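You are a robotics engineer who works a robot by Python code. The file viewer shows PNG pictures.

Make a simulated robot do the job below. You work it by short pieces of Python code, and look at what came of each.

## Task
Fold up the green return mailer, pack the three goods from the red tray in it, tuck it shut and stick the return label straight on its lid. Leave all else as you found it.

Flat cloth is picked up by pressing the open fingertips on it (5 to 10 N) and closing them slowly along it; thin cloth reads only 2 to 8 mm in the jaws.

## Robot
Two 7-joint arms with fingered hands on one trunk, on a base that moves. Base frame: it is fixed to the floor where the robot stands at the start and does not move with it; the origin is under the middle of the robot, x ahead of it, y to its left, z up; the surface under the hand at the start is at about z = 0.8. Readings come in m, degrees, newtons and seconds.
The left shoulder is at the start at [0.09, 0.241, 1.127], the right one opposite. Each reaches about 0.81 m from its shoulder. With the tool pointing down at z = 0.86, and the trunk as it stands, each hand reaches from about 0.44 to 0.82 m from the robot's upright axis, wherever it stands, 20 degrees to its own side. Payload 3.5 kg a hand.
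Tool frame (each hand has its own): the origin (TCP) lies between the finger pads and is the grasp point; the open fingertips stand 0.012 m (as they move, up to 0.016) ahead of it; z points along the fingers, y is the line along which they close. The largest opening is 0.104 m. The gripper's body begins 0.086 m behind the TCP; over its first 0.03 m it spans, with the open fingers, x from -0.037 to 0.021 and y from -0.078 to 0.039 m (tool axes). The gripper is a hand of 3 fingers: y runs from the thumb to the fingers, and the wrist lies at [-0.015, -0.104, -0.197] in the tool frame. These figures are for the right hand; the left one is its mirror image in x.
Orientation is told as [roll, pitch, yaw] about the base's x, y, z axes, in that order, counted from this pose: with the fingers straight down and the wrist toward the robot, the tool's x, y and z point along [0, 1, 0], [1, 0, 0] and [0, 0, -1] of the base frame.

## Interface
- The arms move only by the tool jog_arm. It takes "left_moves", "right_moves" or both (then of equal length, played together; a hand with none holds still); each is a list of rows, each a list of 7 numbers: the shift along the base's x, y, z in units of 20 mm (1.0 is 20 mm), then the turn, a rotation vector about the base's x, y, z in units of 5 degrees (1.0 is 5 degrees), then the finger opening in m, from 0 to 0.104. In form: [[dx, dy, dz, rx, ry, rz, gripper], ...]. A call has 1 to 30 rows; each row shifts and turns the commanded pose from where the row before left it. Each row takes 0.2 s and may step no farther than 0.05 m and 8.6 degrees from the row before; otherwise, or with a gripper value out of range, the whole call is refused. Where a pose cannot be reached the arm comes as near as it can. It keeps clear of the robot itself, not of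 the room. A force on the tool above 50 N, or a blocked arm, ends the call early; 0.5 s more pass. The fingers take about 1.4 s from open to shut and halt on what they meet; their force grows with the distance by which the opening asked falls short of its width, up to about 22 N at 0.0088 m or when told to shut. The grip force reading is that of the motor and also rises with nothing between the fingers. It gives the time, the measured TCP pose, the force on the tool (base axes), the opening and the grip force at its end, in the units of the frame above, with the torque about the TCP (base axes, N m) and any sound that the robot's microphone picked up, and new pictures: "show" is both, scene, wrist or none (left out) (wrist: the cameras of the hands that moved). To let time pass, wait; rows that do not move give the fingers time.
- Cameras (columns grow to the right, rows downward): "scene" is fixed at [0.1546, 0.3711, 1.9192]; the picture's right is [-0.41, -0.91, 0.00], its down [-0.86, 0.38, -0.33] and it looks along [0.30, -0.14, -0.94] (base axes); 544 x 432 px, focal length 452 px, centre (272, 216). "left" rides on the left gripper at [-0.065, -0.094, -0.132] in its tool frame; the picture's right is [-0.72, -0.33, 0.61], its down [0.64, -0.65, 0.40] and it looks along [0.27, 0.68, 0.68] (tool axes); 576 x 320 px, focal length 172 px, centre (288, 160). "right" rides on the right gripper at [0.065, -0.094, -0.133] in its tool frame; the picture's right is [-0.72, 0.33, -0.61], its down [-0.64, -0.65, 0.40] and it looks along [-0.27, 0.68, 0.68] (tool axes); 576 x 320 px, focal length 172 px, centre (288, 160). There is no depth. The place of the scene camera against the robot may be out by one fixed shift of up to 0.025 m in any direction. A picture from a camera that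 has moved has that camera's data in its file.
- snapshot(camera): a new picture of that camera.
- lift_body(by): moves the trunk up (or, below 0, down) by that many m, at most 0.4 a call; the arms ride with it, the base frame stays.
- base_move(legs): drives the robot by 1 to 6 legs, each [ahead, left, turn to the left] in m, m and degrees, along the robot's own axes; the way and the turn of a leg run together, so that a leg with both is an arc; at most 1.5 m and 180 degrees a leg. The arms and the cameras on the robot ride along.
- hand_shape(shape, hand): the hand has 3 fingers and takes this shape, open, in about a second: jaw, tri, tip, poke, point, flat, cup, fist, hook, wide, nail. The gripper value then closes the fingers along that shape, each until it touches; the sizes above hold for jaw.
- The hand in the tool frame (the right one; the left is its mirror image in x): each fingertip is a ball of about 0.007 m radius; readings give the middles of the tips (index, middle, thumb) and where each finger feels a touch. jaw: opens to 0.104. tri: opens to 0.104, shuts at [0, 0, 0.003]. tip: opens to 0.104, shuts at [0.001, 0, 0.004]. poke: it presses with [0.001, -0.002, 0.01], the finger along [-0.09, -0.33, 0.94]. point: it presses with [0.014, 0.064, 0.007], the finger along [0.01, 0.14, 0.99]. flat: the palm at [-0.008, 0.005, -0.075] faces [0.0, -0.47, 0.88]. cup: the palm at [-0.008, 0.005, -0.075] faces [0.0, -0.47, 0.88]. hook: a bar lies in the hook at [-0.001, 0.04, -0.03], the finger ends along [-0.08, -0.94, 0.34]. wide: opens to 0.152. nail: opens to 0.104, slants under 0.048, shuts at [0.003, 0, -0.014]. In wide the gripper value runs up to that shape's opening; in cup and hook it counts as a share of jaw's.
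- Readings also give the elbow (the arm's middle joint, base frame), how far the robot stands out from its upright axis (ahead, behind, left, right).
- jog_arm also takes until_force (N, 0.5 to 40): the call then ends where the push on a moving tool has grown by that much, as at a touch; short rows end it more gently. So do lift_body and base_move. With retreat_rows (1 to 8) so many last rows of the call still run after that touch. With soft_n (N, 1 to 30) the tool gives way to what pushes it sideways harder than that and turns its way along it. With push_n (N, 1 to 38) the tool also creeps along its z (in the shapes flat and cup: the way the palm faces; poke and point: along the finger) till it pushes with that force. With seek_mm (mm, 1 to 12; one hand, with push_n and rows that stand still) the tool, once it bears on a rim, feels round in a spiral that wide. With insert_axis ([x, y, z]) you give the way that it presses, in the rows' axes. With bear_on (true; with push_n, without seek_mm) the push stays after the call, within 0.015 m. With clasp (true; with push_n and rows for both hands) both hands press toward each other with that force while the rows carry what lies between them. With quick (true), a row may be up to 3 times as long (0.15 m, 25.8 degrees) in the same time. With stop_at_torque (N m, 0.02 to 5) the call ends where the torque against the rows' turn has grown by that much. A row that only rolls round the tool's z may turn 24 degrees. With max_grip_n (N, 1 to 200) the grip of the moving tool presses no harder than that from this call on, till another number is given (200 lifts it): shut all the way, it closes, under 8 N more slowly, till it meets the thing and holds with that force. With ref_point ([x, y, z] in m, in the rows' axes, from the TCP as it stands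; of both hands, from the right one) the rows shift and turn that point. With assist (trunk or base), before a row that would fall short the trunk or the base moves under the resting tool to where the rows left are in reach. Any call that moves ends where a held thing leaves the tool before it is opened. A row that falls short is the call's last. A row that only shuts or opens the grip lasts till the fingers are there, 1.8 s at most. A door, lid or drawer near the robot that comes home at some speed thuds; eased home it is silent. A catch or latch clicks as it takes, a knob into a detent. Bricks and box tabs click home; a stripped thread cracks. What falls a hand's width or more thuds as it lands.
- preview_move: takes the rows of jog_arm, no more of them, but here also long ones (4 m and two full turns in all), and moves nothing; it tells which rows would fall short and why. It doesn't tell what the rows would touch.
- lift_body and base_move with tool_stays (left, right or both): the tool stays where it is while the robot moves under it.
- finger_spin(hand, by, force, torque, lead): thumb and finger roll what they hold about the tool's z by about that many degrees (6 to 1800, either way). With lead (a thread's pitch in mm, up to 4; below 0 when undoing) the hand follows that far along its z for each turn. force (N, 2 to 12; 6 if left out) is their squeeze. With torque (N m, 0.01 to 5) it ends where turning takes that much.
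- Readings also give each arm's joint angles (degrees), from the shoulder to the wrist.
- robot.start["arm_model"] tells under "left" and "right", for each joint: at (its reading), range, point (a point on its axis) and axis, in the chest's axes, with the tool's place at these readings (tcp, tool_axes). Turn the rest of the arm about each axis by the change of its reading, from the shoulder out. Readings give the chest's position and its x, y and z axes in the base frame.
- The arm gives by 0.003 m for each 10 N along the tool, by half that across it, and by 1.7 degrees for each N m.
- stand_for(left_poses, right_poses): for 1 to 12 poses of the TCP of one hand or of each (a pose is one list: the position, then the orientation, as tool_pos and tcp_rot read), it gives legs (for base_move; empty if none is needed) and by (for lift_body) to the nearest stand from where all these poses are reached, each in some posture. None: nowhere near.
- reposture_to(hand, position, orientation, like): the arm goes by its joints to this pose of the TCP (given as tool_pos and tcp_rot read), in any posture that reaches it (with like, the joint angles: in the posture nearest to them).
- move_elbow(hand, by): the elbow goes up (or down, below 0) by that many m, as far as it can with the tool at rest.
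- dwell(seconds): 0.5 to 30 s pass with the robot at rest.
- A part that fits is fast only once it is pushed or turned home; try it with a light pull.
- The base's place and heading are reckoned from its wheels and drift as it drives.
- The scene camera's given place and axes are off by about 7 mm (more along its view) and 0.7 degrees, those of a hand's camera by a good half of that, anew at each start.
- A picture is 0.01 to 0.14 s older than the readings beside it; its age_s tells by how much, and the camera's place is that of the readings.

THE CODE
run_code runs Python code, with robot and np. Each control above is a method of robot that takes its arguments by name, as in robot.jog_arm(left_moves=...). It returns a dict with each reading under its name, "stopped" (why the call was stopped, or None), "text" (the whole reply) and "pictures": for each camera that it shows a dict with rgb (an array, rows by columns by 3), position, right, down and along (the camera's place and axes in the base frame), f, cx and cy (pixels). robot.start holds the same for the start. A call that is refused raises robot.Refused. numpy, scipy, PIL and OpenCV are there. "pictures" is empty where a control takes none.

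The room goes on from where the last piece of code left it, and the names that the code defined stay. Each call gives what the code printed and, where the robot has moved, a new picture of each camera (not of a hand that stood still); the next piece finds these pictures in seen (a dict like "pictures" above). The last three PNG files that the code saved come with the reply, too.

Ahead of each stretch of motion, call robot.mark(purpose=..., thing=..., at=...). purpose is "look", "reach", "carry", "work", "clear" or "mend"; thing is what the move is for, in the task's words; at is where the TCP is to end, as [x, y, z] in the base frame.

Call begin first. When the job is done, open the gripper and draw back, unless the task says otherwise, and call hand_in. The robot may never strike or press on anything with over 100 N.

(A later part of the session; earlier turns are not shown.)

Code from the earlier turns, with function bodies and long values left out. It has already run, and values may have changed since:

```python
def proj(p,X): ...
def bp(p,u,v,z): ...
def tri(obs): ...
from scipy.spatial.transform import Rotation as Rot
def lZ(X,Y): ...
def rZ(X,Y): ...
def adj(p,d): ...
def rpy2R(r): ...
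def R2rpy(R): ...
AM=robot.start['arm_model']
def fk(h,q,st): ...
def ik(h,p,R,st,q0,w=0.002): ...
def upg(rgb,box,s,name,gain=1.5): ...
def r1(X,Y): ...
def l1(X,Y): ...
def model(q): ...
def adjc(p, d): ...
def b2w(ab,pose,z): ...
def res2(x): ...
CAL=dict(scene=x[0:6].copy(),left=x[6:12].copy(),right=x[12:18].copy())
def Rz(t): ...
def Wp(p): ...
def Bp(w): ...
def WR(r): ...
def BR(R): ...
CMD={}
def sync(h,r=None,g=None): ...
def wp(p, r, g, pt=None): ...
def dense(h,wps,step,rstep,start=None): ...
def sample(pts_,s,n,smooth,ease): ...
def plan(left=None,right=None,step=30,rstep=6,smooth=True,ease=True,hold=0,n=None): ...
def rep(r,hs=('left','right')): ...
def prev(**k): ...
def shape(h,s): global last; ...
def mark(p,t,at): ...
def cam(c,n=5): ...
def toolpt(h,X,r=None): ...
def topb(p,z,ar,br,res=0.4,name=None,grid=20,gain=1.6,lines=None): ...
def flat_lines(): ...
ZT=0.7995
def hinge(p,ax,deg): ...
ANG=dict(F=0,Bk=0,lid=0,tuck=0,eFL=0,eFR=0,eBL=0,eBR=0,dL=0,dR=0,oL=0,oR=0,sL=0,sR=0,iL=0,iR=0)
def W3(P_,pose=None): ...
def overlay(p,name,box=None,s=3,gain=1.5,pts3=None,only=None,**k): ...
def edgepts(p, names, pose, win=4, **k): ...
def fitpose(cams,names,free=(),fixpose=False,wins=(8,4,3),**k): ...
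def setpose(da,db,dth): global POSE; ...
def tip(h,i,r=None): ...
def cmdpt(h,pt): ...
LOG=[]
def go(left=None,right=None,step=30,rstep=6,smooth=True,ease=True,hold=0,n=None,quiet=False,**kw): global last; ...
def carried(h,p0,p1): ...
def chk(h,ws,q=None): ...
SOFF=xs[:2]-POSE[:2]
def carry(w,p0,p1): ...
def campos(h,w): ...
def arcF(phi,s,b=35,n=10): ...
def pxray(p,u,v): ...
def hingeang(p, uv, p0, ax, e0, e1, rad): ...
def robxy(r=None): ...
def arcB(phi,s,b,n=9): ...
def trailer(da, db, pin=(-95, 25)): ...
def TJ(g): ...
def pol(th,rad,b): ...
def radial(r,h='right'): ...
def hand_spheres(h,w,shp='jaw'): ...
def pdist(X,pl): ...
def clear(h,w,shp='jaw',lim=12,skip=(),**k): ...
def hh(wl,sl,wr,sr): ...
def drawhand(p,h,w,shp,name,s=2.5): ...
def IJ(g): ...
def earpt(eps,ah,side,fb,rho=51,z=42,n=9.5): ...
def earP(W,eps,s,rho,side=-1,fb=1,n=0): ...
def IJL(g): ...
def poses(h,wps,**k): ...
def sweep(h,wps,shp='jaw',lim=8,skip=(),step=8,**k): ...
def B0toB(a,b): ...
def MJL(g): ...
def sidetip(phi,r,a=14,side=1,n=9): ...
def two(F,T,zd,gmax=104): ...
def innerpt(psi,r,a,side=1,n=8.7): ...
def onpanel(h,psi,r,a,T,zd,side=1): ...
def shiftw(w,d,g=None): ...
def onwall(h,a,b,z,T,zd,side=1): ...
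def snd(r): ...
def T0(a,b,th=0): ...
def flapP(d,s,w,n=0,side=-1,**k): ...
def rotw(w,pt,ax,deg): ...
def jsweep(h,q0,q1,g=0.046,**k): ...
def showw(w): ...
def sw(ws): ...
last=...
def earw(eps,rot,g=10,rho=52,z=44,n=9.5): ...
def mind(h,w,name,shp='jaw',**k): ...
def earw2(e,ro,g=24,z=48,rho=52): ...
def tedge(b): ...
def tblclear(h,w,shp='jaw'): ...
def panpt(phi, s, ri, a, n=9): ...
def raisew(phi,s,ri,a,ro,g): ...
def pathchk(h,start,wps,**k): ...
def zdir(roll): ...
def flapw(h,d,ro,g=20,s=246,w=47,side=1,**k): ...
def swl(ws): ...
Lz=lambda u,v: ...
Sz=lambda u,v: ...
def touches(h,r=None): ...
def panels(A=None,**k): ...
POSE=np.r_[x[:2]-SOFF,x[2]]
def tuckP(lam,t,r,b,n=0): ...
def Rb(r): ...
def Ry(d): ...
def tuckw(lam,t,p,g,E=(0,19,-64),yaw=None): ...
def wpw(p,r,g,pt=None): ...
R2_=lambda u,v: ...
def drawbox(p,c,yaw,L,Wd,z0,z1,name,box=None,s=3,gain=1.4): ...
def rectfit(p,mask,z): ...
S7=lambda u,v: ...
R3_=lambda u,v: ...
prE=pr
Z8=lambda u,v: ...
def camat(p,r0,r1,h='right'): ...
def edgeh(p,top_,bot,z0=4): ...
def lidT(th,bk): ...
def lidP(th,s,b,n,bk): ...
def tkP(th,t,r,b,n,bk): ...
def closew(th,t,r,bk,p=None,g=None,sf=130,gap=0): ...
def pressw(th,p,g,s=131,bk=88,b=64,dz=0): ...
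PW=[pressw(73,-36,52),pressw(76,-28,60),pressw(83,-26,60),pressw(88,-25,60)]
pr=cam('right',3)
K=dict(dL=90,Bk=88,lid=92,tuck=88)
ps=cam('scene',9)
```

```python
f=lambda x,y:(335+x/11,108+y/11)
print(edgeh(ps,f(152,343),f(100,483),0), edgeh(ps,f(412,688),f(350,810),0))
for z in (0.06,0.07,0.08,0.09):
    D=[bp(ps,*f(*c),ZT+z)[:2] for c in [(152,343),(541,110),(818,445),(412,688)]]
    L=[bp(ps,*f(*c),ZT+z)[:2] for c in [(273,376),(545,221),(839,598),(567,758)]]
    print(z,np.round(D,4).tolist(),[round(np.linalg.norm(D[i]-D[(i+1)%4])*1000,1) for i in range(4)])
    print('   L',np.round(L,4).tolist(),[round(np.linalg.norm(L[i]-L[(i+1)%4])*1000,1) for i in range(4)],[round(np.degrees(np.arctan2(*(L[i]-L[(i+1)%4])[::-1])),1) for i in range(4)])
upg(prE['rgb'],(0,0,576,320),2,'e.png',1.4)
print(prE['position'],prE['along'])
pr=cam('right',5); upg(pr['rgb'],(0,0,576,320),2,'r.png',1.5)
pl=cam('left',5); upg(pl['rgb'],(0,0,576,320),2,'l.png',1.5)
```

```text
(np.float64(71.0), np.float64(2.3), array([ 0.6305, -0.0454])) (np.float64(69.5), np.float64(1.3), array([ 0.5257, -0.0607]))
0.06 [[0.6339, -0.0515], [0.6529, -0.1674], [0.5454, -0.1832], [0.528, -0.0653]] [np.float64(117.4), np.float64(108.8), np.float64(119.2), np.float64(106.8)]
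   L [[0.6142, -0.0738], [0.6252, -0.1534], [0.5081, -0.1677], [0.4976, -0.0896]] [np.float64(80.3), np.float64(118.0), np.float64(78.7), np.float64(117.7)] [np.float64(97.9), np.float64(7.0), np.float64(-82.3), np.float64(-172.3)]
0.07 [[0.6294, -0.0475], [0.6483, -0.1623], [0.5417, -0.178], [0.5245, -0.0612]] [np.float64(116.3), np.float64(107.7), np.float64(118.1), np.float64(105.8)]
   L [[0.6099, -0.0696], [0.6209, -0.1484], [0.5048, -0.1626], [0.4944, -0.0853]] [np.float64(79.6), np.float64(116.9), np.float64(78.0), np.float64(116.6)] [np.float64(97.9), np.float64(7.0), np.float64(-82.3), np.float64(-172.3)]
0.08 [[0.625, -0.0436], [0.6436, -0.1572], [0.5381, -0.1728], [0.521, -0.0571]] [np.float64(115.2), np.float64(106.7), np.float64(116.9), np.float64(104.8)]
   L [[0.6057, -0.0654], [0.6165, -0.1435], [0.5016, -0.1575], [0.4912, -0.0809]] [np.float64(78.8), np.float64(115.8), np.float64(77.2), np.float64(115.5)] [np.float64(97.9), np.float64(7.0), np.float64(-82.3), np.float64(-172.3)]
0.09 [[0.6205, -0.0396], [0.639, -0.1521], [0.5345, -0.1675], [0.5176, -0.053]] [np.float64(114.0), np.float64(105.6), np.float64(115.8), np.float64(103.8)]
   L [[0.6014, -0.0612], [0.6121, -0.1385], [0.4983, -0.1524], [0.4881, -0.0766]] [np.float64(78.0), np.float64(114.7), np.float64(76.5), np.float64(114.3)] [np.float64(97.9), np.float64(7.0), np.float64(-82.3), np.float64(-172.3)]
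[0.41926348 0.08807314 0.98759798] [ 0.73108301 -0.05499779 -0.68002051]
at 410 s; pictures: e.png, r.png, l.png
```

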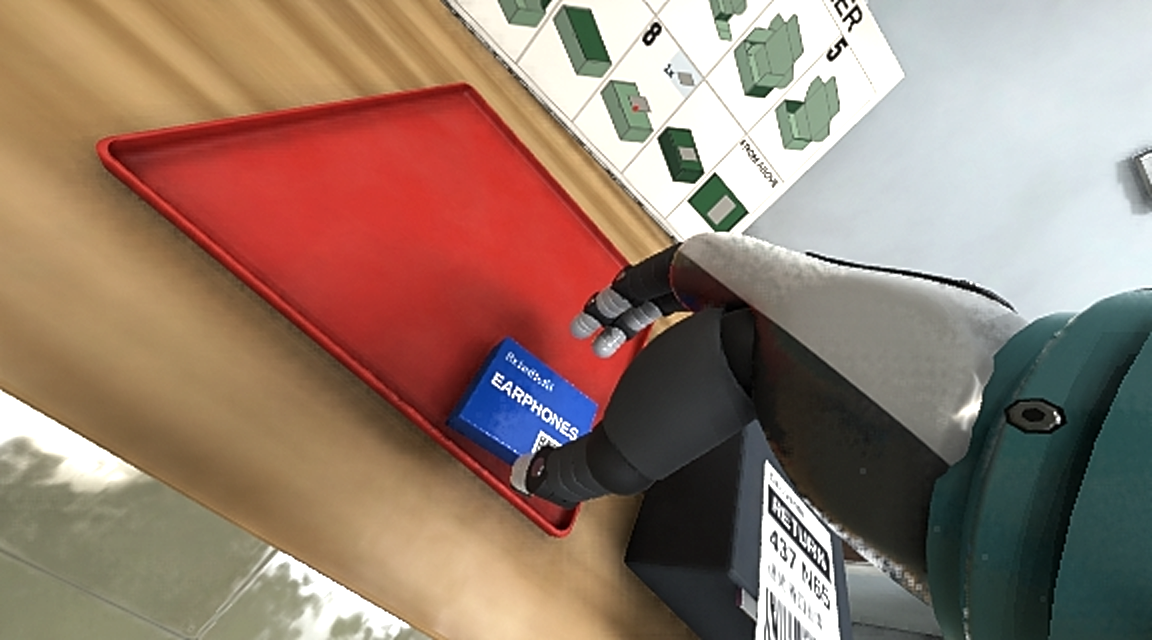

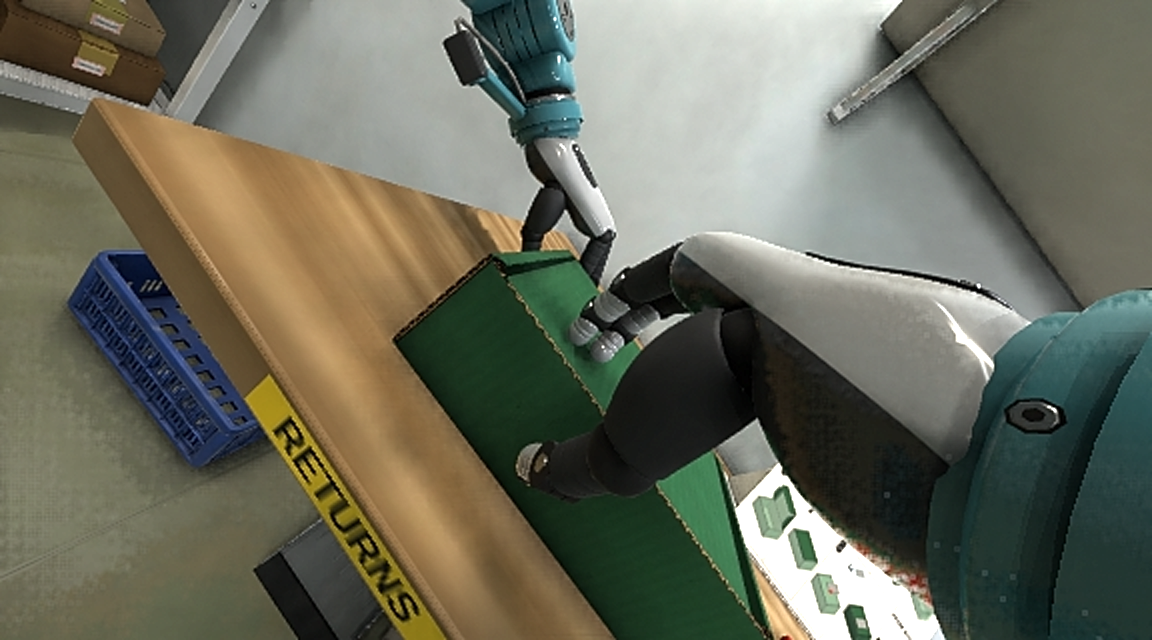

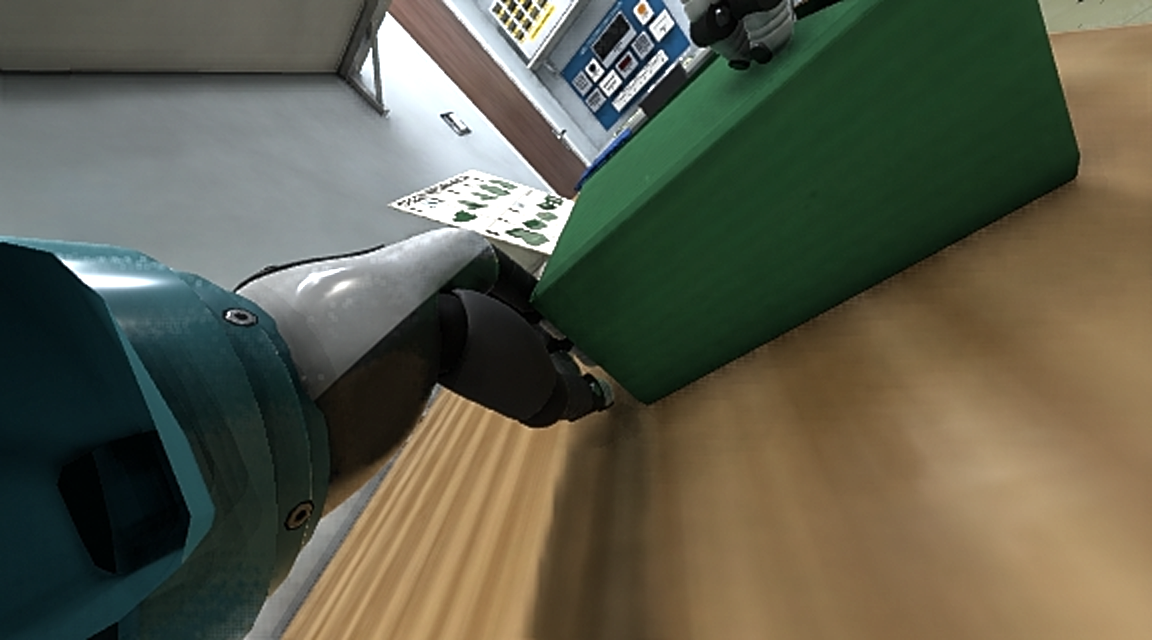

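```python
upg(prE['rgb'],(300,195,450,320),8,'e.png',2.0)
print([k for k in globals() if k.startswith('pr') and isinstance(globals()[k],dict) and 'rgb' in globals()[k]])
Lc=np.array([0.5575,-0.1165,ZT+0.072])
for k,v in list(globals().items()):
    if isinstance(v,dict) and 'rgb' in v and 'position' in v and v['rgb'].shape[1]==576:
        d=Lc-np.array(v['position']); uv=proj(v,Lc)
        if d@np.array(v['along'])>0 and 0<uv[0]<576 and 0<uv[1]<320: print(k,np.round(uv),round(np.linalg.norm(d),3))
n=0
for i,r in enumerate(LOG):
    for c,v in r.get('pictures',{}).items():
        if c=='scene': continue
        d=Lc-np.array(v['position']); uv=proj(v,Lc)
        if d@np.array(v['along'])>0 and 0<uv[0]<576 and 0<uv[1]<320 and np.linalg.norm(d)<0.5: print('LOG',i,c,np.round(uv),round(np.linalg.norm(d),3))
```

```text
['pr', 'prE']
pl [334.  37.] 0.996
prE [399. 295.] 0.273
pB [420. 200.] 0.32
at 410 s; pictures: e.png
```

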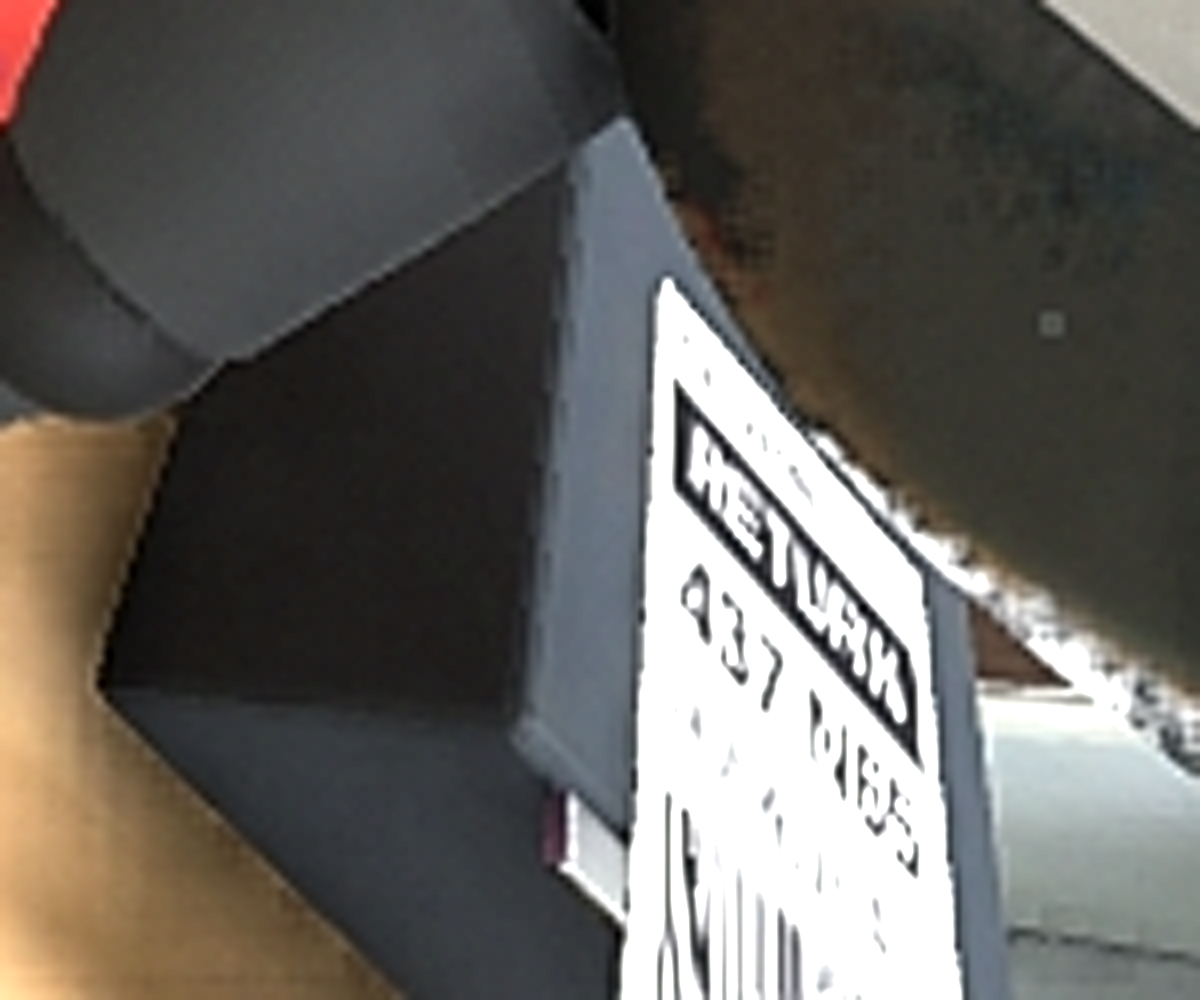

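```python
g=lambda x,y:(300+x/8,195+y/8)
for nm,a_,b_ in [('L bl',(273,376),(666,277)),('L br',(545,221),(922,570)),('D fl top',(412,688),(520,728)),('D fl bot',(350,810),(97,692)),('bar',(470,700),(563,868))]:
    X,e=tri([(ps,*f(*a_)),(prE,*g(*b_))]);print(nm,np.round(X-[0,0,ZT],4),e,np.round(Bp(X)))
print(edgeh(prE,g(520,728),g(97,692),0))
print(last['text'])
```

```text
L bl [ 0.6067 -0.0681  0.0759] [array([0.5, 0.1]), array([-0.4, -1. ])] [ -36. -720.   76.]
L br [ 0.6188 -0.1458  0.0751] [array([-0.1, -0. ]), array([0.1, 0.2])] [ -47. -797.   75.]
D fl top [ 0.5234 -0.0594  0.0739] [array([-0.1, -0.1]), array([0. , 0.3])] [-113. -687.   74.]
D fl bot [ 0.5241 -0.0601  0.0025] [array([0.3, 0.2]), array([ 0.1, -0.8])] [-112. -687.    2.]
bar [ 0.5152 -0.0699  0.0745] [array([-0.1, -0.1]), array([0. , 0.5])] [-124. -694.   74.]
(np.float64(72.0), np.float64(0.9), array([ 0.5248, -0.0624]))
clock: 409.9
left_tool_pos: [0.4861, 0.7616, 0.8281]
left_tcp_rot: [0.1, -25.7, -60.7]
left_contact_force: [0.7, 0.0, 0.0]
left_torque: [0.0, 0.02, 0.0]
left_gripper_width: 0.0072
left_gripper_force: 0.1
left_shape: jaw
left_fingertips: [[-0.0058, 0.0105, 0.0056], [0.0103, 0.011, 0.0033], [-0.0005, -0.0123, 0.0034]]
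left_joint angles: [71.7, 26.3, -59.7, 49.4, 121.1, -58.2, -79.1]
left_elbow: [0.1322, 0.9186, 1.0]
right_tool_pos: [0.3337, 0.6499, 0.8724]
right_tcp_rot: [-8.4, -23.8, 37.8]
right_contact_force: [0.6, -0.5, 2.9]
right_torque: [0.09, -0.11, -0.04]
right_gripper_width: 0.0604
right_gripper_force: 0.2
right_shape: jaw
right_fingertips: [[0.0067, 0.0369, 0.0048], [-0.011, 0.037, 0.0044], [-0.0003, -0.0384, 0.0027]]
right_touch: [[0.0094, 0.0398, 0.0115], -, -]
right_joint angles: [93.1, 11.7, -107.7, 121.9, 12.2, -90.4, 95.1]
right_elbow: [0.3299, 0.3208, 1.0757]
right joints allow a turn about the tool's z of: [80.0, -90.0]
trunk travel left (down, up): [-0.226, 0.528]
robot x, y, heading: [-0.1115, 0.4979, 13.9]
stands out: [0.675, 0.24, 0.424, 0.344]
chest position: [-0.0442, 0.5098, 1.132]
chest axes: [[0.9519, 0.2365, -0.1947], [-0.2411, 0.9705, 0.0001], [0.1889, 0.0468, 0.9809]]
stopped in row 4 (right hand): the force on the tool changed by as much as was asked; the commanded pose now lies on the row's line, as far along as the tool got
at 410 s; pictures: none, as the robot has not moved
```

```python
print(AM['right']['range'])
ZL=0.0745
L=np.array([bp(ps,*f(*c),ZT+ZL) for c in [(273,376),(545,221),(839,598),(567,758)]])
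print(np.round(L,4)); LY=np.degrees(np.arctan2(*((L[0]+L[1]-L[2]-L[3])[1::-1]))); print('yaw',LY)
NE=(L[2]+L[3])/2; uL=np.array([np.cos(np.radians(LY)),np.sin(np.radians(LY)),0]); vL=np.array([-uL[1],uL[0],0])
for c in [(470,700),(445,665),(810,490),(412,688),(818,445)]:
    X=bp(ps,*f(*c),ZT+ZL-0.001);print(c,np.round([(X-NE)@uL*1000,(X-NE)@vL*1000],1))
def Rhand(yaw,slope,up=True,roll=0):
    # fingers along yaw, pointing 'slope' deg below horizontal; up=True: fingers above, thumb below
    z=np.array([np.cos(np.radians(slope)),0,-np.sin(np.radians(slope))]);y=np.array([np.sin(np.radians(slope)),0,np.cos(np.radians(slope))])*(1 if up else -1)
    R=np.stack([np.cross(y,z),y,z],1)
    return Rz(np.radians(yaw))@R@Rz(np.radians(roll))
rng=np.random.default_rng(0)
def allik(h,p,R,st=None,n=25):
    st=st or last;rg=np.array(AM[h]['range']);out=[]
    for i in range(n):
        q0=rg[:,0]+(rg[:,1]-rg[:,0])*rng.uniform(0.15,0.85,7)
        q,e=ik(h,p,R,st,q0)
        out.append((e,min(np.min(q-rg[:,0]),np.min(rg[:,1]-q)),q))
    ok=[o for o in out if o[0]<1]
    if not ok: return 'none %.0f'%min(o[0] for o in out)
    ok.sort(key=lambda o:-o[1]);return [(round(o[1]),np.round(o[2]).astype(int).tolist()) for o in ok[:2]]
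G=NE+uL*0.010
for up in (True,False):
  for dy in (0,-15,-30,-45):
    print(up,dy,'pick',allik('right',G,Rhand(LY+dy,5,up),n=12))
    Rp=Rz(POSE[2])@Ry(np.radians(20))@Rhand(dy,0,up) if False else Rz(POSE[2])@Rot.from_euler('y',20,degrees=True).as_matrix()@Rhand(dy,0,up)
    print('      place',allik('right',Wp(np.array([-42,-15,115.])),Rp,n=12))
```

```text
[[-66.0, 170.0], [-23.0, 147.0], [-147.0, 147.0], [2.0, 144.0], [-164.0, 164.0], [-115.0, 115.0], [-172.0, 172.0]]
[[ 0.608  -0.0677  0.874 ]
 [ 0.6189 -0.1462  0.874 ]
 [ 0.5033 -0.1603  0.874 ]
 [ 0.493  -0.0833  0.874 ]]
yaw 7.335537694506134
(470, 700) [23.5 48.7]
(445, 665) [33.7 48.5]
(810, 490) [ 26.5 -50.6]
(412, 688) [32.8 58.3]
(818, 445) [ 35.  -59.3]
True 0 pick none 18
      place [(33, [32, 17, -69, 111, -78, -68, 85]), (33, [20, 12, -57, 111, 95, 55, -98])]
True -15 pick [(10, [36, 44, 78, 12, 120, -78, -137]), (9, [42, 54, -121, 11, 135, 85, 33])]
      place [(31, [33, 8, -71, 103, -83, -80, 75]), (24, [19, 1, -56, 103, -94, -64, 74])]
True -30 pick [(45, [18, 31, 45, 47, -3, 50, 24]), (45, [30, 24, 70, 47, -43, 55, 39])]
      place [(12, [17, -11, -51, 91, -109, -70, 72]), (10, [15, -13, -49, 91, 69, 67, -107])]
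True -45 pick [(54, [9, 42, 10, 56, 66, 56, -23]), (48, [19, 25, 43, 56, 16, 43, -3])]
      place [(12, [38, -11, -71, 75, 88, 102, -115]), (12, [38, -11, -70, 75, -92, -102, 65])]
False 0 pick [(51, [62, 96, -87, 66, -12, 26, -75]), (49, [21, 98, -55, 66, 7, 26, -87])]
      place [(24, [96, 14, -95, 114, -129, 91, 98]), (18, [89, 14, -88, 114, 46, -97, -87])]
False -15 pick [(51, [-13, 59, 38, 79, -113, 46, -9]), (48, [64, 99, -87, 79, -70, 10, -7])]
      place [(16, [99, 4, -98, 104, -124, 99, 109]), (14, [97, 4, -96, 104, 54, -101, -72])]
False -30 pick [(49, [37, 98, -62, 87, 39, -20, -102]), (33, [-18, 114, -32, 87, -16, -14, -23])]
      place [(10, [120, -13, -120, 90, 85, -84, -58]), (0, [90, -4, -89, 90, -131, 115, 109])]
False -45 pick [(54, [77, 92, -93, 89, 36, -42, -96]), (51, [3, 96, -26, 89, 35, -38, -87])]
      place [(0, [120, -23, -127, 72, -82, 88, 122]), (0, [95, -13, -97, 72, -120, 115, 117])]
at 410 s; pictures: none, as the robot has not moved
```

```python
ANG.update(Bk=88,lid=92,tuck=88,dL=90,dR=90)
Rg=Rhand(LY,0,False)
wG=[NE+uL*0.007,Rg,0.036]
wPre=[wG[0]-uL*0.045+[0,0,0.002],Rg,0.036]
w1=shiftw(CMD['right'],[-14,-25,55],56)
q1,e=ik('right',w1[0],w1[1],last,np.array(last['right_joint angles']));print(np.round(q1),e)
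q2,e=ik('right',wPre[0],wPre[1],last,np.array([62,90,-87,70,-12,26,-75.]));print(np.round(q2),e)
path=[]
for t in np.linspace(0,1,11)[1:]:
    p,R,pp=fk('right',q1*(1-t)+q2*t,last);path.append([p,R,0.056-0.02*t])
    print(round(t,1),np.round(Bp(p)),np.round(Rz(-POSE[2])@R[:,2],2),np.round(Rz(-POSE[2])@R[:,1],2),tblclear('right',path[-1]),clear('right',path[-1],lim=30))
```

```text
[  99.   17. -102.  131.   20.  -94.   92.] 3.13207522675076e-05
[  78.  104. -108.   73.    9.   25.  -98.] 0.0004148357547671618
0.1 [-48. -27. 103.] [ 0.43 -0.15 -0.89] [0.82 0.48 0.32] (81, 43) {'F': (3, 43), 'lid': (3, 43), 'tuck': (3, 43)}
0.2 [ -6. -89.  79.] [ 0.47 -0.28 -0.84] [0.75 0.63 0.21] (61, 43) {'F': (22, 39), 'lid': (-9, 42), 'tuck': (14, 39), 'eFR': (-3, 43), 'eBR': (28, 43), 'dR': (-10, 43), 'oR': (-2, 43), 'sR': (-7, 42), 'iR': (-9, 43)}
0.3 [  28. -165.   57.] [ 0.53 -0.4  -0.75] [0.67 0.74 0.07] (44, 43) {'Bk': (25, 30), 'lid': (-5, 18), 'eBR': (-8, 20), 'dR': (-5, 18), 'oR': (-9, 20), 'sR': (-9, 18), 'iR': (-9, 18)}
0.4 [  48. -251.   39.] [ 0.59 -0.49 -0.64] [ 0.58  0.81 -0.09] (22, 23) {'table': (22, 23)}
0.5 [  53. -344.   26.] [ 0.67 -0.55 -0.5 ] [ 0.48  0.83 -0.28] (3, 23) {'table': (3, 23)}
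0.6 [  40. -438.   20.] [ 0.75 -0.56 -0.35] [ 0.37  0.79 -0.48] (-8, 23) {'table': (-8, 23)}
0.7 [   7. -530.   21.] [ 0.82 -0.53 -0.2 ] [ 0.27  0.68 -0.68] (-9, 17) {'table': (-16, 18)}
0.8 [ -44. -612.   31.] [ 0.89 -0.45 -0.09] [ 0.17  0.5  -0.85] (-9, 17) {'table': (-16, 18)}
0.9 [-111. -681.   50.] [ 0.95 -0.32 -0.01] [ 0.08  0.27 -0.96] (-2, 18) {'table': (-2, 18)}
1.0 [-193. -732.   76.] [ 0.98 -0.17 -0.  ] [ 0.  0. -1.] (39, 30) {'table': (25, 18)}
at 410 s; pictures: none, as the robot has not moved
```

```python
def Rj(t): return fk('right',q1*(1-t)+q2*t,last)[1]
P2=[w1,[Wp(np.array([-100,-110,150.])),Rj(0.2),0.05],[Wp(np.array([-120,-340,145.])),Rj(0.5),0.044],[Wp(np.array([-185,-600,110.])),Rj(0.82),0.038],[Wp(np.array([-208,-705,83.])),Rj(0.97),0.036],wPre]
chk('right',P2)
pathchk('right',CMD['right'],P2)
m,_=plan(right=P2,step=38,rstep=6.3);print(len(m['right_moves']))
print(robot.preview_move(right_moves=m['right_moves'][:30])['text'])
m,_=plan(right=P2,step=60,rstep=12);print(len(m['right_moves']))
print(robot.preview_move(right_moves=m['right_moves'][:30])['text'])
# left hand retreat
l1=shiftw(CMD['left'],[6,22,18]); l2=wp([60,185,130],[0,-28,-62],8)
chk('left',[l1,l2]); pathchk('left',CMD['left'],[l1,l2])
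for w in poses('left',[l1,l2],step=8,rstep=3)[:14]: print(np.round(Bp(w[0])),clear('left',w,lim=15))
```

```text
right [-96.  21. 128.] [ -9. -24.  21.] q [  99.   17. -102.  131.   20.  -94.   92.] err 0.0 elbow [-187. -293.  311.] wrist [-264.  -27.  267.]
right [-100. -110.  150.] [-31. -12.  40.] q [ 94.  42. -91. 144.  26. -90.  51.] err 0.9 elbow [-248. -409.  299.] wrist [-263. -129.  301.]
right [-120. -340.  145.] [-59.  16.  60.] q [ 38.  97. -39. 144.  36. -43. -17.] err 11.0 elbow [-485. -518.  353.] wrist [-281. -335.  293.]
right [-185. -600.  110.] [-82.  61.  72.] q [ 70. 117. -95. 113.   3.   3. -59.] err 0.0 elbow [-593. -491.  384.] wrist [-373. -552.  222.]
right [-208. -705.   83.] [-92.  85.  75.] q [  85.  110. -111.   84.   -3.   20.  -85.] err 0.0 elbow [-577. -502.  341.] wrist [-399. -656.  188.]
code28:7: UserWarning: Gimbal lock detected. Setting third angle to zero since it is not possible to uniquely determine all angles.
  q,e=ik(h,w[0],w[1],last,q);pp=fk(h,q,last)[2];print(h,np.round(Bp(w[0])),np.round(BR(w[1])),'q',np.round(q),'err %.1f'%e,'elbow',np.round(Bp(pp[3])),'wrist',np.round(Bp(pp[5])))
right [-193. -732.   77.] [-170.   90.    0.] q [  89.  105. -114.   73.   -2.   24.  -91.] err 0.0 elbow [-549. -511.  328.] wrist [-384. -683.  181.]
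table ((39, 30), [-193.0, -732.0, 77.0])
{'lid': (3, 23, [-83.0, 45.0, 78.0])}
27
right hand would fall short: row 8, 9, 10, 11, 12, 13, 14, 15, 16, 17, 18, 19, 20, 21, 22, 23, 24 (row 8: joint 4 at its end (1 is at the shoulder); short by 0.036 m and 7.0 degrees; another posture of the arm reaches the last pose; with assist the robot looks for a place from which the rows are in reach)
right fingertips at the last pose, as now bent (base frame): [[0.464, -0.133, 0.838], [0.462, -0.116, 0.838], [0.462, -0.128, 0.913]]
15
right hand would fall short: row 5, 6, 7, 8, 9, 10, 11, 12, 13, 14, 15 (row 5: joint 4 at its end (1 is at the shoulder); short by 0.066 m and 12.0 degrees; another posture of the arm reaches the last pose; with assist the robot looks for a place from which the rows are in reach)
right fingertips at the last pose, as now bent (base frame): [[0.463, -0.133, 0.838], [0.461, -0.116, 0.838], [0.461, -0.128, 0.913]]
left [101. 133.  45.] [  0. -26. -78.] q [ 73.  28. -59.  48. 122. -62. -80.] err 0.0 elbow [-193.  370.  212.] wrist [ 79. 312. 177.]
left [ 60. 185. 130.] [  0. -28. -62.] q [ 70.  54. -59.  89. 114. -41. -47.] err 0.0 elbow [-262.  483.  240.] wrist [-13. 355. 255.]
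table ((13, 43), [96.0, 114.0, 30.0])
{'Bk': (2, 17, [96.0, 114.0, 30.0]), 'lid': (2, 17, [96.0, 114.0, 30.0]), 'eBL': (7, 43, [96.0, 114.0, 30.0]), 'dL': (6, 17, [96.0, 114.0, 30.0]), 'oL': (8, 43, [96.0, 114.0, 30.0]), 'sL': (10, 17, [96.0, 114.0, 30.0])}
[ 96. 114.  30.] {'Bk': (2, 17), 'lid': (2, 17), 'eBL': (7, 43), 'dL': (6, 17), 'oL': (8, 43), 'sL': (10, 17), 'iL': (10, 17), 'table': (13, 43)}
[ 98. 119.  33.] {'Bk': (3, 18), 'lid': (3, 18), 'eBL': (8, 17), 'dL': (8, 17), 'oL': (8, 17), 'sL': (11, 17), 'iL': (11, 17)}
[ 99. 124.  37.] {'Bk': (5, 18), 'lid': (5, 18), 'eBL': (8, 20), 'dL': (9, 18), 'oL': (9, 17), 'sL': (13, 17), 'iL': (14, 17)}
[101. 130.  42.] {'Bk': (7, 20), 'lid': (7, 20), 'eBL': (7, 20), 'dL': (10, 20), 'oL': (10, 20), 'sL': (15, 18)}
[102. 134.  47.] {'Bk': (8, 20), 'lid': (9, 20), 'eBL': (8, 20), 'dL': (12, 20), 'oL': (11, 20)}
[102. 139.  53.] {'Bk': (9, 21), 'lid': (13, 21), 'eBL': (10, 21), 'oL': (12, 20)}
[102. 144.  59.] {'Bk': (12, 21), 'eBL': (12, 21), 'oL': (14, 21)}
[100. 149.  66.] {'Bk': (15, 22)}
[ 98. 154.  73.] {}
[ 95. 159.  80.] {}
[ 92. 164.  88.] {}
[ 88. 169.  95.] {}
[ 83. 173. 102.] {}
[ 78. 177. 109.] {}
at 410 s; pictures: scene
```

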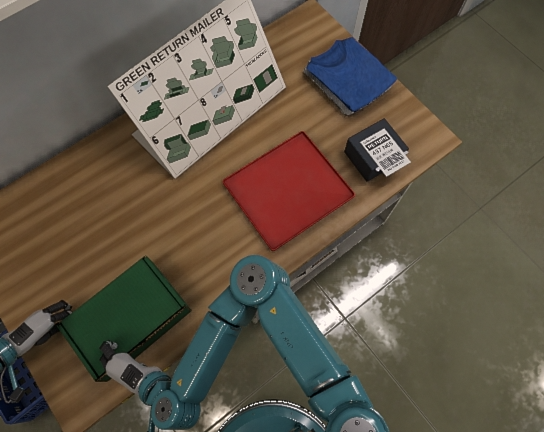

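```python
import warnings; warnings.filterwarnings('ignore')
w1=shiftw(CMD['right'],[-8,-22,52],56)
P2=[w1,[Wp(np.array([-45,-110,150.])),Rj(0.2),0.05],[Wp(np.array([-30,-340,140.])),Rj(0.5),0.044],[Wp(np.array([-135,-580,108.])),Rj(0.8),0.038],[Wp(np.array([-192,-688,85.])),Rj(0.95),0.036],wPre]
chk('right',P2)
pathchk('right',CMD['right'],P2)
def dispd(w,h='right'):
    X,R_=hand_spheres(h,w);W=np.array([Wp(x) for x in X]);U=(W-NE)@uL*1000;V=(W-NE)@vL*1000;Z=(W[:,2]-ZT)*1000
    def bx(u0,u1,v0,v1,z0,z1):
        d=np.sqrt(np.maximum(0,np.maximum(u0-U,U-u1))**2+np.maximum(0,np.maximum(v0-V,V-v1))**2+np.maximum(0,np.maximum(z0-Z,Z-z1))**2)-R_;return round(d.min()),int(d.argmin())
    return bx(33,141,-60,60,0,74),bx(23,34,-51,51,68,74),bx(0,116,-39,39,73.5,75)
print(min(dispd(w) for w in poses('right',P2,step=8,rstep=3)),min(dispd(w)[2] for w in poses('right',P2,step=8,rstep=3)),dispd(wG))
m,_=plan(right=P2,step=38,rstep=6.5);print(len(m['right_moves']))
print(robot.preview_move(right_moves=m['right_moves'][:30])['text'])
print(np.round(np.max([np.linalg.norm(r[:3])*20 for r in m['right_moves']]),1),np.round(np.max([np.linalg.norm(r[3:6])*5 for r in m['right_moves']]),1))
```

```text
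right [-90.  24. 125.] [ -9. -24.  21.] q [  99.   16. -102.  130.   20.  -93.   92.] err 0.0 elbow [-187. -291.  310.] wrist [-258.  -24.  264.]
right [ -45. -110.  150.] [-31. -12.  40.] q [ 111.   40. -107.  133.   29.  -74.   58.] err 0.0 elbow [-243. -401.  364.] wrist [-209. -130.  301.]
right [ -30. -340.  140.] [-59.  16.  60.] q [ 121.   76. -123.  130.   30.  -46.  -11.] err 0.0 elbow [-400. -507.  347.] wrist [-203. -319.  280.]
right [-135. -580.  108.] [-81.  58.  71.] q [  85.  110. -100.  113.   67.  -10. -120.] err 0.0 elbow [-571. -504.  346.] wrist [-322. -533.  221.]
right [-192. -688.   85.] [-91.  82.  75.] q [  54.  108.  -91.   89.   36.   19. -111.] err 0.0 elbow [-544. -508.  378.] wrist [-383. -639.  190.]
right [-193. -732.   77.] [-170.   90.    0.] q [  51.  103.  -90.   73.   30.   27. -112.] err 0.0 elbow [-521. -514.  357.] wrist [-384. -683.  181.]
table ((39, 30), [-193.0, -732.0, 77.0])
{'lid': (2, 23, [-82.0, 45.0, 78.0])}
((60, 32), (52, 32), (33, 32)) (33, 32) ((15, 32), (15, 32), (17, 43))
27
every row is in reach
right fingertips at the last pose, as now bent (base frame): [[0.464, -0.133, 0.838], [0.462, -0.116, 0.838], [0.462, -0.128, 0.913]]
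41.0 7.8
at 410 s; pictures: scene
```

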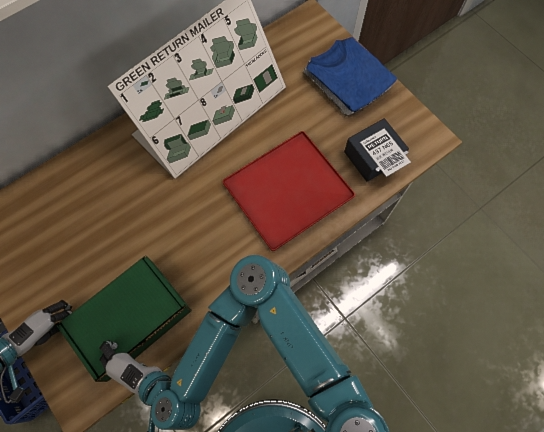

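```python
ps0=cam('scene',5); pl0=cam('left',5)
mark('clear','green return mailer lid',w1)
r=go(right=[w1],step=16)
ps=cam('scene',7); pr=cam('right',5); pl=cam('left',5)
upg(np.concatenate([ps0['rgb'][245:395,40:205],ps['rgb'][245:395,40:205]],1),(0,0,330,150),4.5,'s.png',1.7)
upg(pr['rgb'],(130,60,420,320),4,'r.png',1.7)
upg(np.concatenate([pl0['rgb'][0:210,250:560],pl['rgb'][0:210,250:560]],1),(0,0,620,210),2.5,'l.png',1.7)
```

```text
t 411.2 stopped: None
  left tcp [ 95.9 108.6  28.6] rot [  0.1 -25.7 -78. ] F [ 0.1 -0.  -0.6] T [-0.    0.02  0.  ] w 0.0072 gf 0.1 cmd-err [-0.6  2.  -1.5]
     tips [[92.7, 95.8, 28.1], [108.3, 99.7, 30.4], [93.4, 117.9, 20.2]] elbow [-196.  364.  200.] q [71.7, 26.4, -59.7, 49.6, 121.1, -58.2, -79.0]
  right tcp [-90.6  23.6 123.9] rot [ -8.4 -23.4  20.4] F [0.3 0.1 1.6] T [-0.    0.02 -0.01] w 0.0563 gf 0.0 cmd-err [0.8 0.5 1. ]
     tips [[-60.0, 41.0, 133.1], [-54.8, 23.9, 135.6], [-121.0, 12.2, 107.2]] elbow [-188. -292.  307.] q [98.9, 16.8, -102.3, 130.0, 19.7, -92.9, 92.5]
  > right joints allow a turn about the tool's z of: [70.0, -70.0]
at 411 s; pictures: scene, right, s.png, r.png, l.png
```

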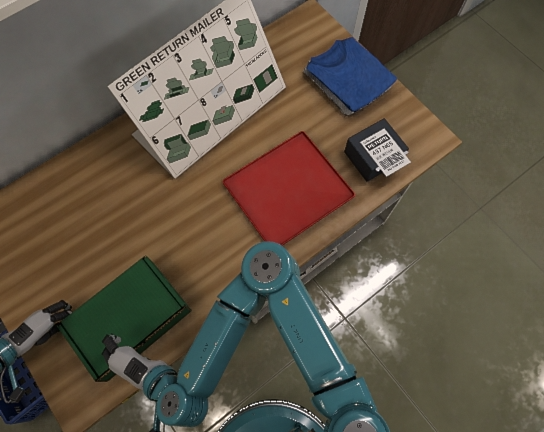

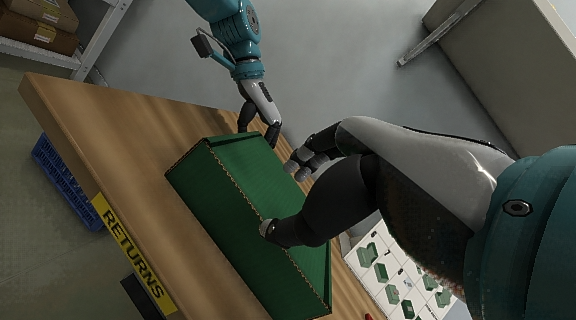

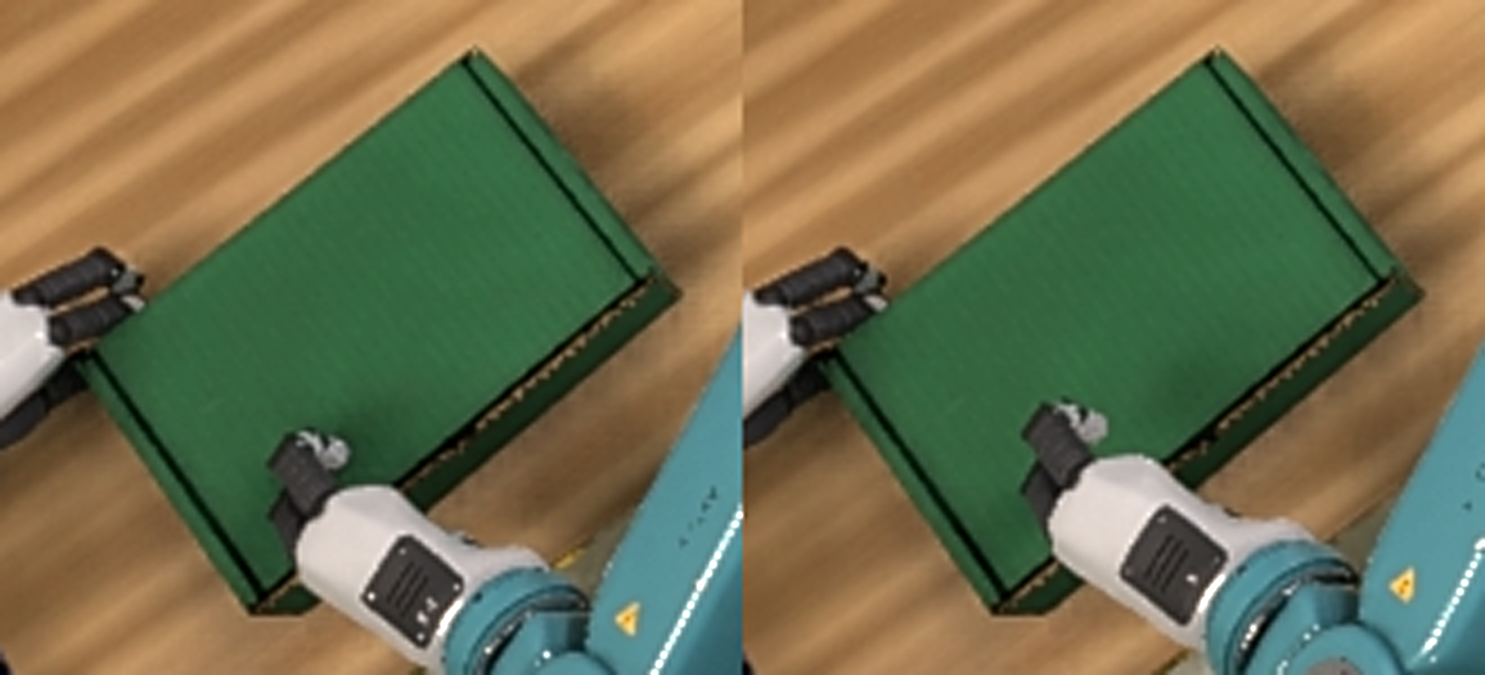

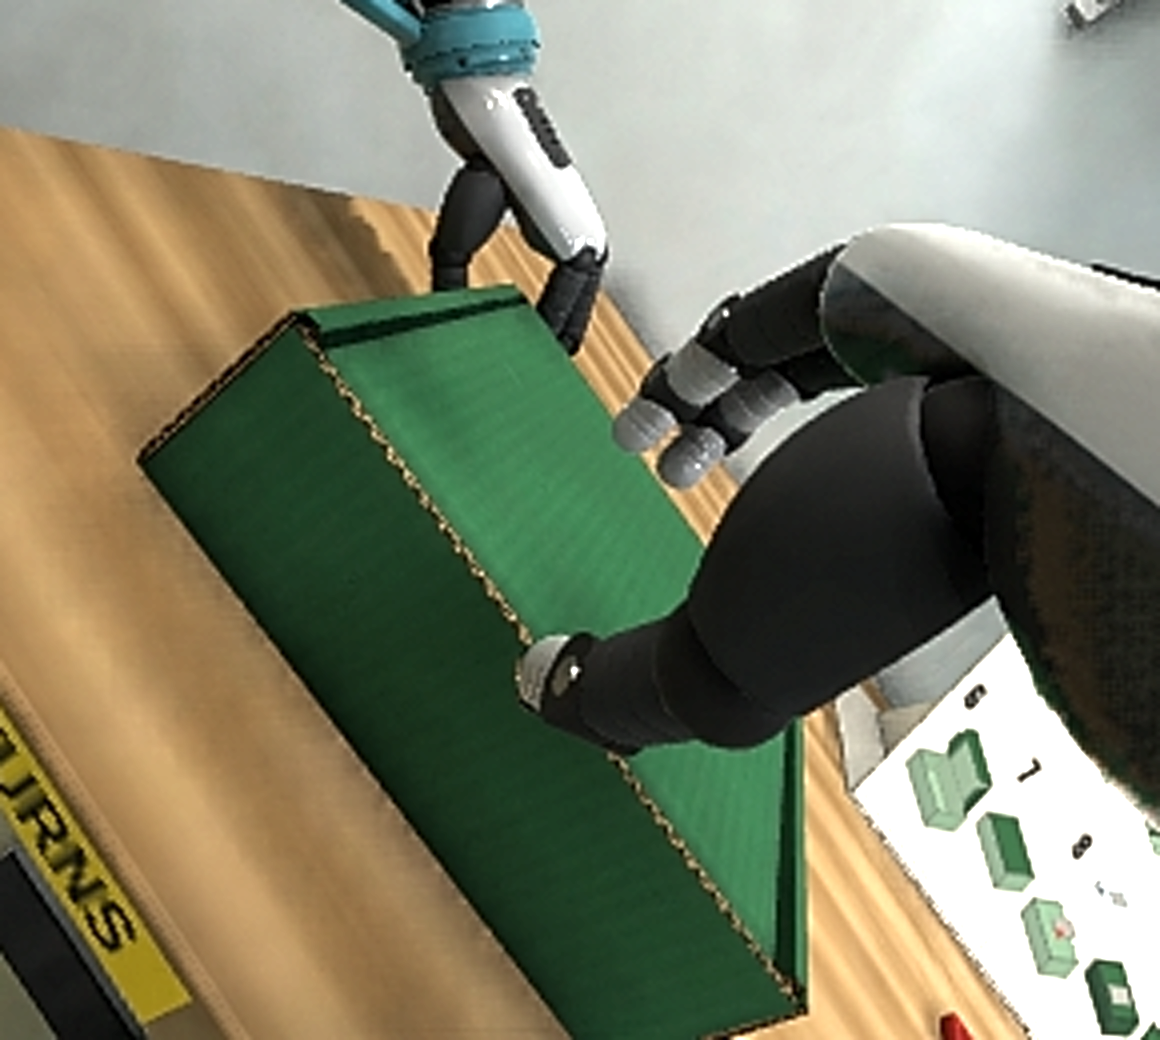

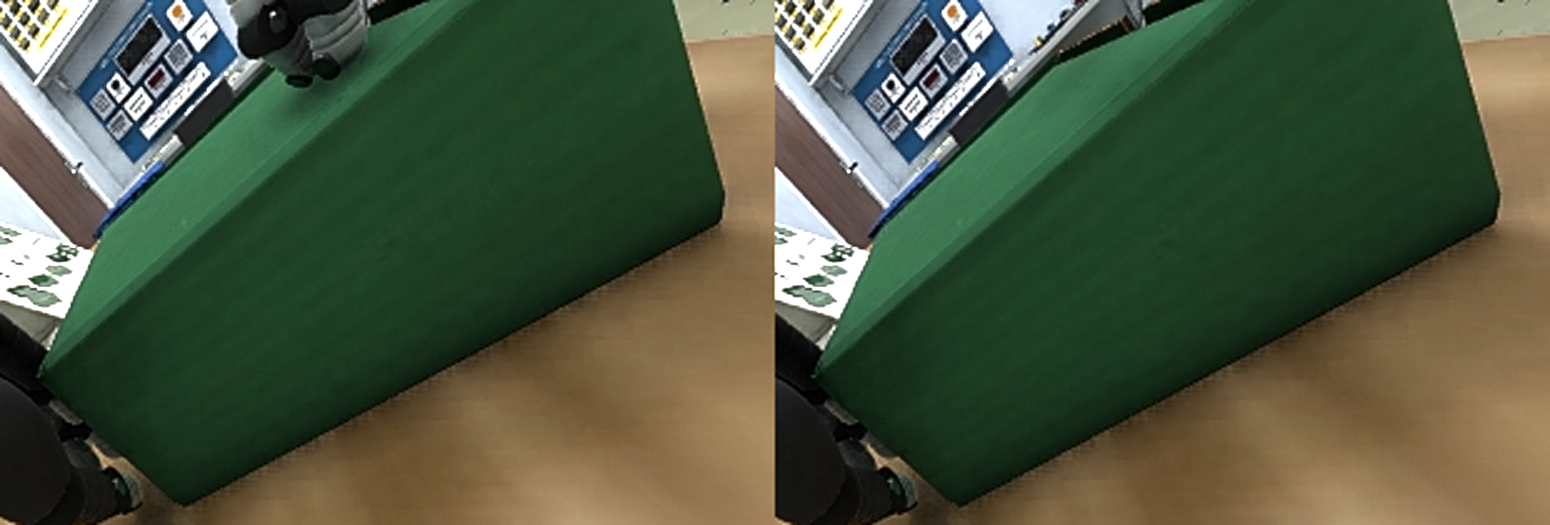

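```python
m,_=plan(left=[l1,l2],right=P2[1:],step=38,rstep=6.5);print(len(m['right_moves']),np.round(np.max([np.linalg.norm(r[:3])*20 for r in m['right_moves']]),1),np.round(np.max([np.linalg.norm(r[3:6])*5 for r in m['right_moves']]),1))
t=robot.preview_move(**m)['text'];print(t)
if t.startswith('every row'):
    mark('reach','return label',wPre)
    r=go(left=[l1,l2],right=P2[1:],step=38,rstep=6.5)
    ps=cam('scene',7); prL=cam('right',7); rL=last
    upg(prL['rgb'],(0,0,576,320),2.5,'r.png',1.3)
    upg(ps['rgb'],(320,100,450,230),7,'s.png',1.3)
```

```text
25 41.9 8.0
right hand would fall short: row 21, 22, 23, 24, 25 (row 21: joint 7 at its end (1 is at the shoulder); short by 0.028 m and 6.0 degrees; another posture of the arm reaches the last pose; with assist the robot looks for a place from which the rows are in reach)
left fingertips at the last pose, as now bent (base frame): [[0.435, 0.81, 0.931], [0.446, 0.822, 0.932], [0.424, 0.829, 0.922]]
right fingertips at the last pose, as now bent (base frame): [[0.463, -0.133, 0.84], [0.461, -0.116, 0.841], [0.461, -0.127, 0.911]]
at 411 s; pictures: scene
```

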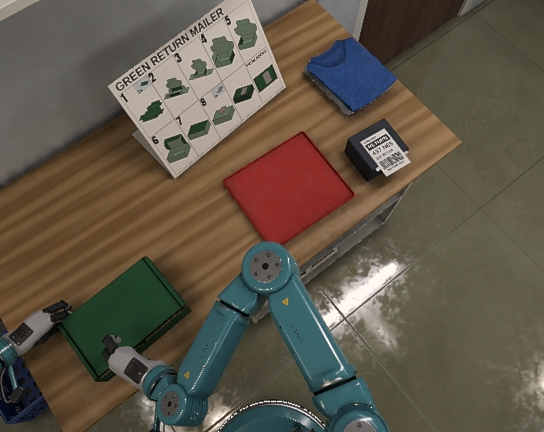

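```python
def Pvar(dyaw=0,dp=0):
    def Rm(t,k): return Rz(np.radians(dyaw*k))@Rot.from_rotvec(vL*np.radians(dp*k)).as_matrix()@Rj(t)
    return [[Wp(np.array([-45,-110,150.])),Rm(0.2,0.2),0.05],[Wp(np.array([-30,-340,140.])),Rm(0.5,0.6),0.044],[Wp(np.array([-135,-580,108.])),Rm(0.8,1),0.038],[Wp(np.array([-192,-688,85.])),Rm(0.95,0.4),0.036],wPre]
for dyaw in (-20,-10,0,10):
    for dp in (-20,-10,0,10,20):
        m,_=plan(right=Pvar(dyaw,dp),step=38,rstep=6.5)
        rows=m['right_moves']
        if len(rows)>30: print(dyaw,dp,'long');continue
        t=robot.preview_move(right_moves=rows)['text'];print(dyaw,dp,len(rows),t.split('\n')[0][:130])
```

```text
-20 -20 27 every row is in reach
-20 -10 26 every row is in reach
-20 0 26 every row is in reach
-20 10 26 every row is in reach
-20 20 26 right hand would fall short: row 22, 23, 24, 25, 26 (row 22: joint 7 at its end (1 is at the shoulder); short by 0.003 m and 1.0 d
-10 -20 27 every row is in reach
-10 -10 26 every row is in reach
-10 0 25 every row is in reach
-10 10 25 right hand would fall short: row 22, 23, 24, 25 (row 22: joint 7 at its end (1 is at the shoulder); short by 0.022 m and 6.0 degre
-10 20 26 right hand would fall short: row 22, 23, 24, 25, 26 (row 22: joint 7 at its end (1 is at the shoulder); short by 0.011 m and 3.0 d
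0 -20 27 every row is in reach
0 -10 26 every row is in reach
0 0 25 right hand would fall short: row 21, 22, 23, 24, 25 (row 21: joint 7 at its end (1 is at the shoulder); short by 0.027 m and 6.0 d
0 10 25 right hand would fall short: row 21, 22, 23, 24, 25 (row 21: joint 7 at its end (1 is at the shoulder); short by 0.019 m and 4.0 d
0 20 26 right hand would fall short: row 22, 23, 24, 25, 26 (row 22: joint 7 at its end (1 is at the shoulder); short by 0.023 m and 6.0 d
10 -20 27 every row is in reach
10 -10 26 every row is in reach
10 0 25 right hand would fall short: row 19, 20, 21, 22, 23, 24, 25 (row 19: joint 7 at its end (1 is at the shoulder); short by 0.004 m a
10 10 25 right hand would fall short: row 20, 21, 22, 23, 24, 25 (row 20: joint 7 at its end (1 is at the shoulder); short by 0.015 m and 3
10 20 26 right hand would fall short: row 21, 22, 23, 24, 25, 26 (row 21: joint 7 at its end (1 is at the shoulder); short by 0.018 m and 4
at 411 s; pictures: scene
```

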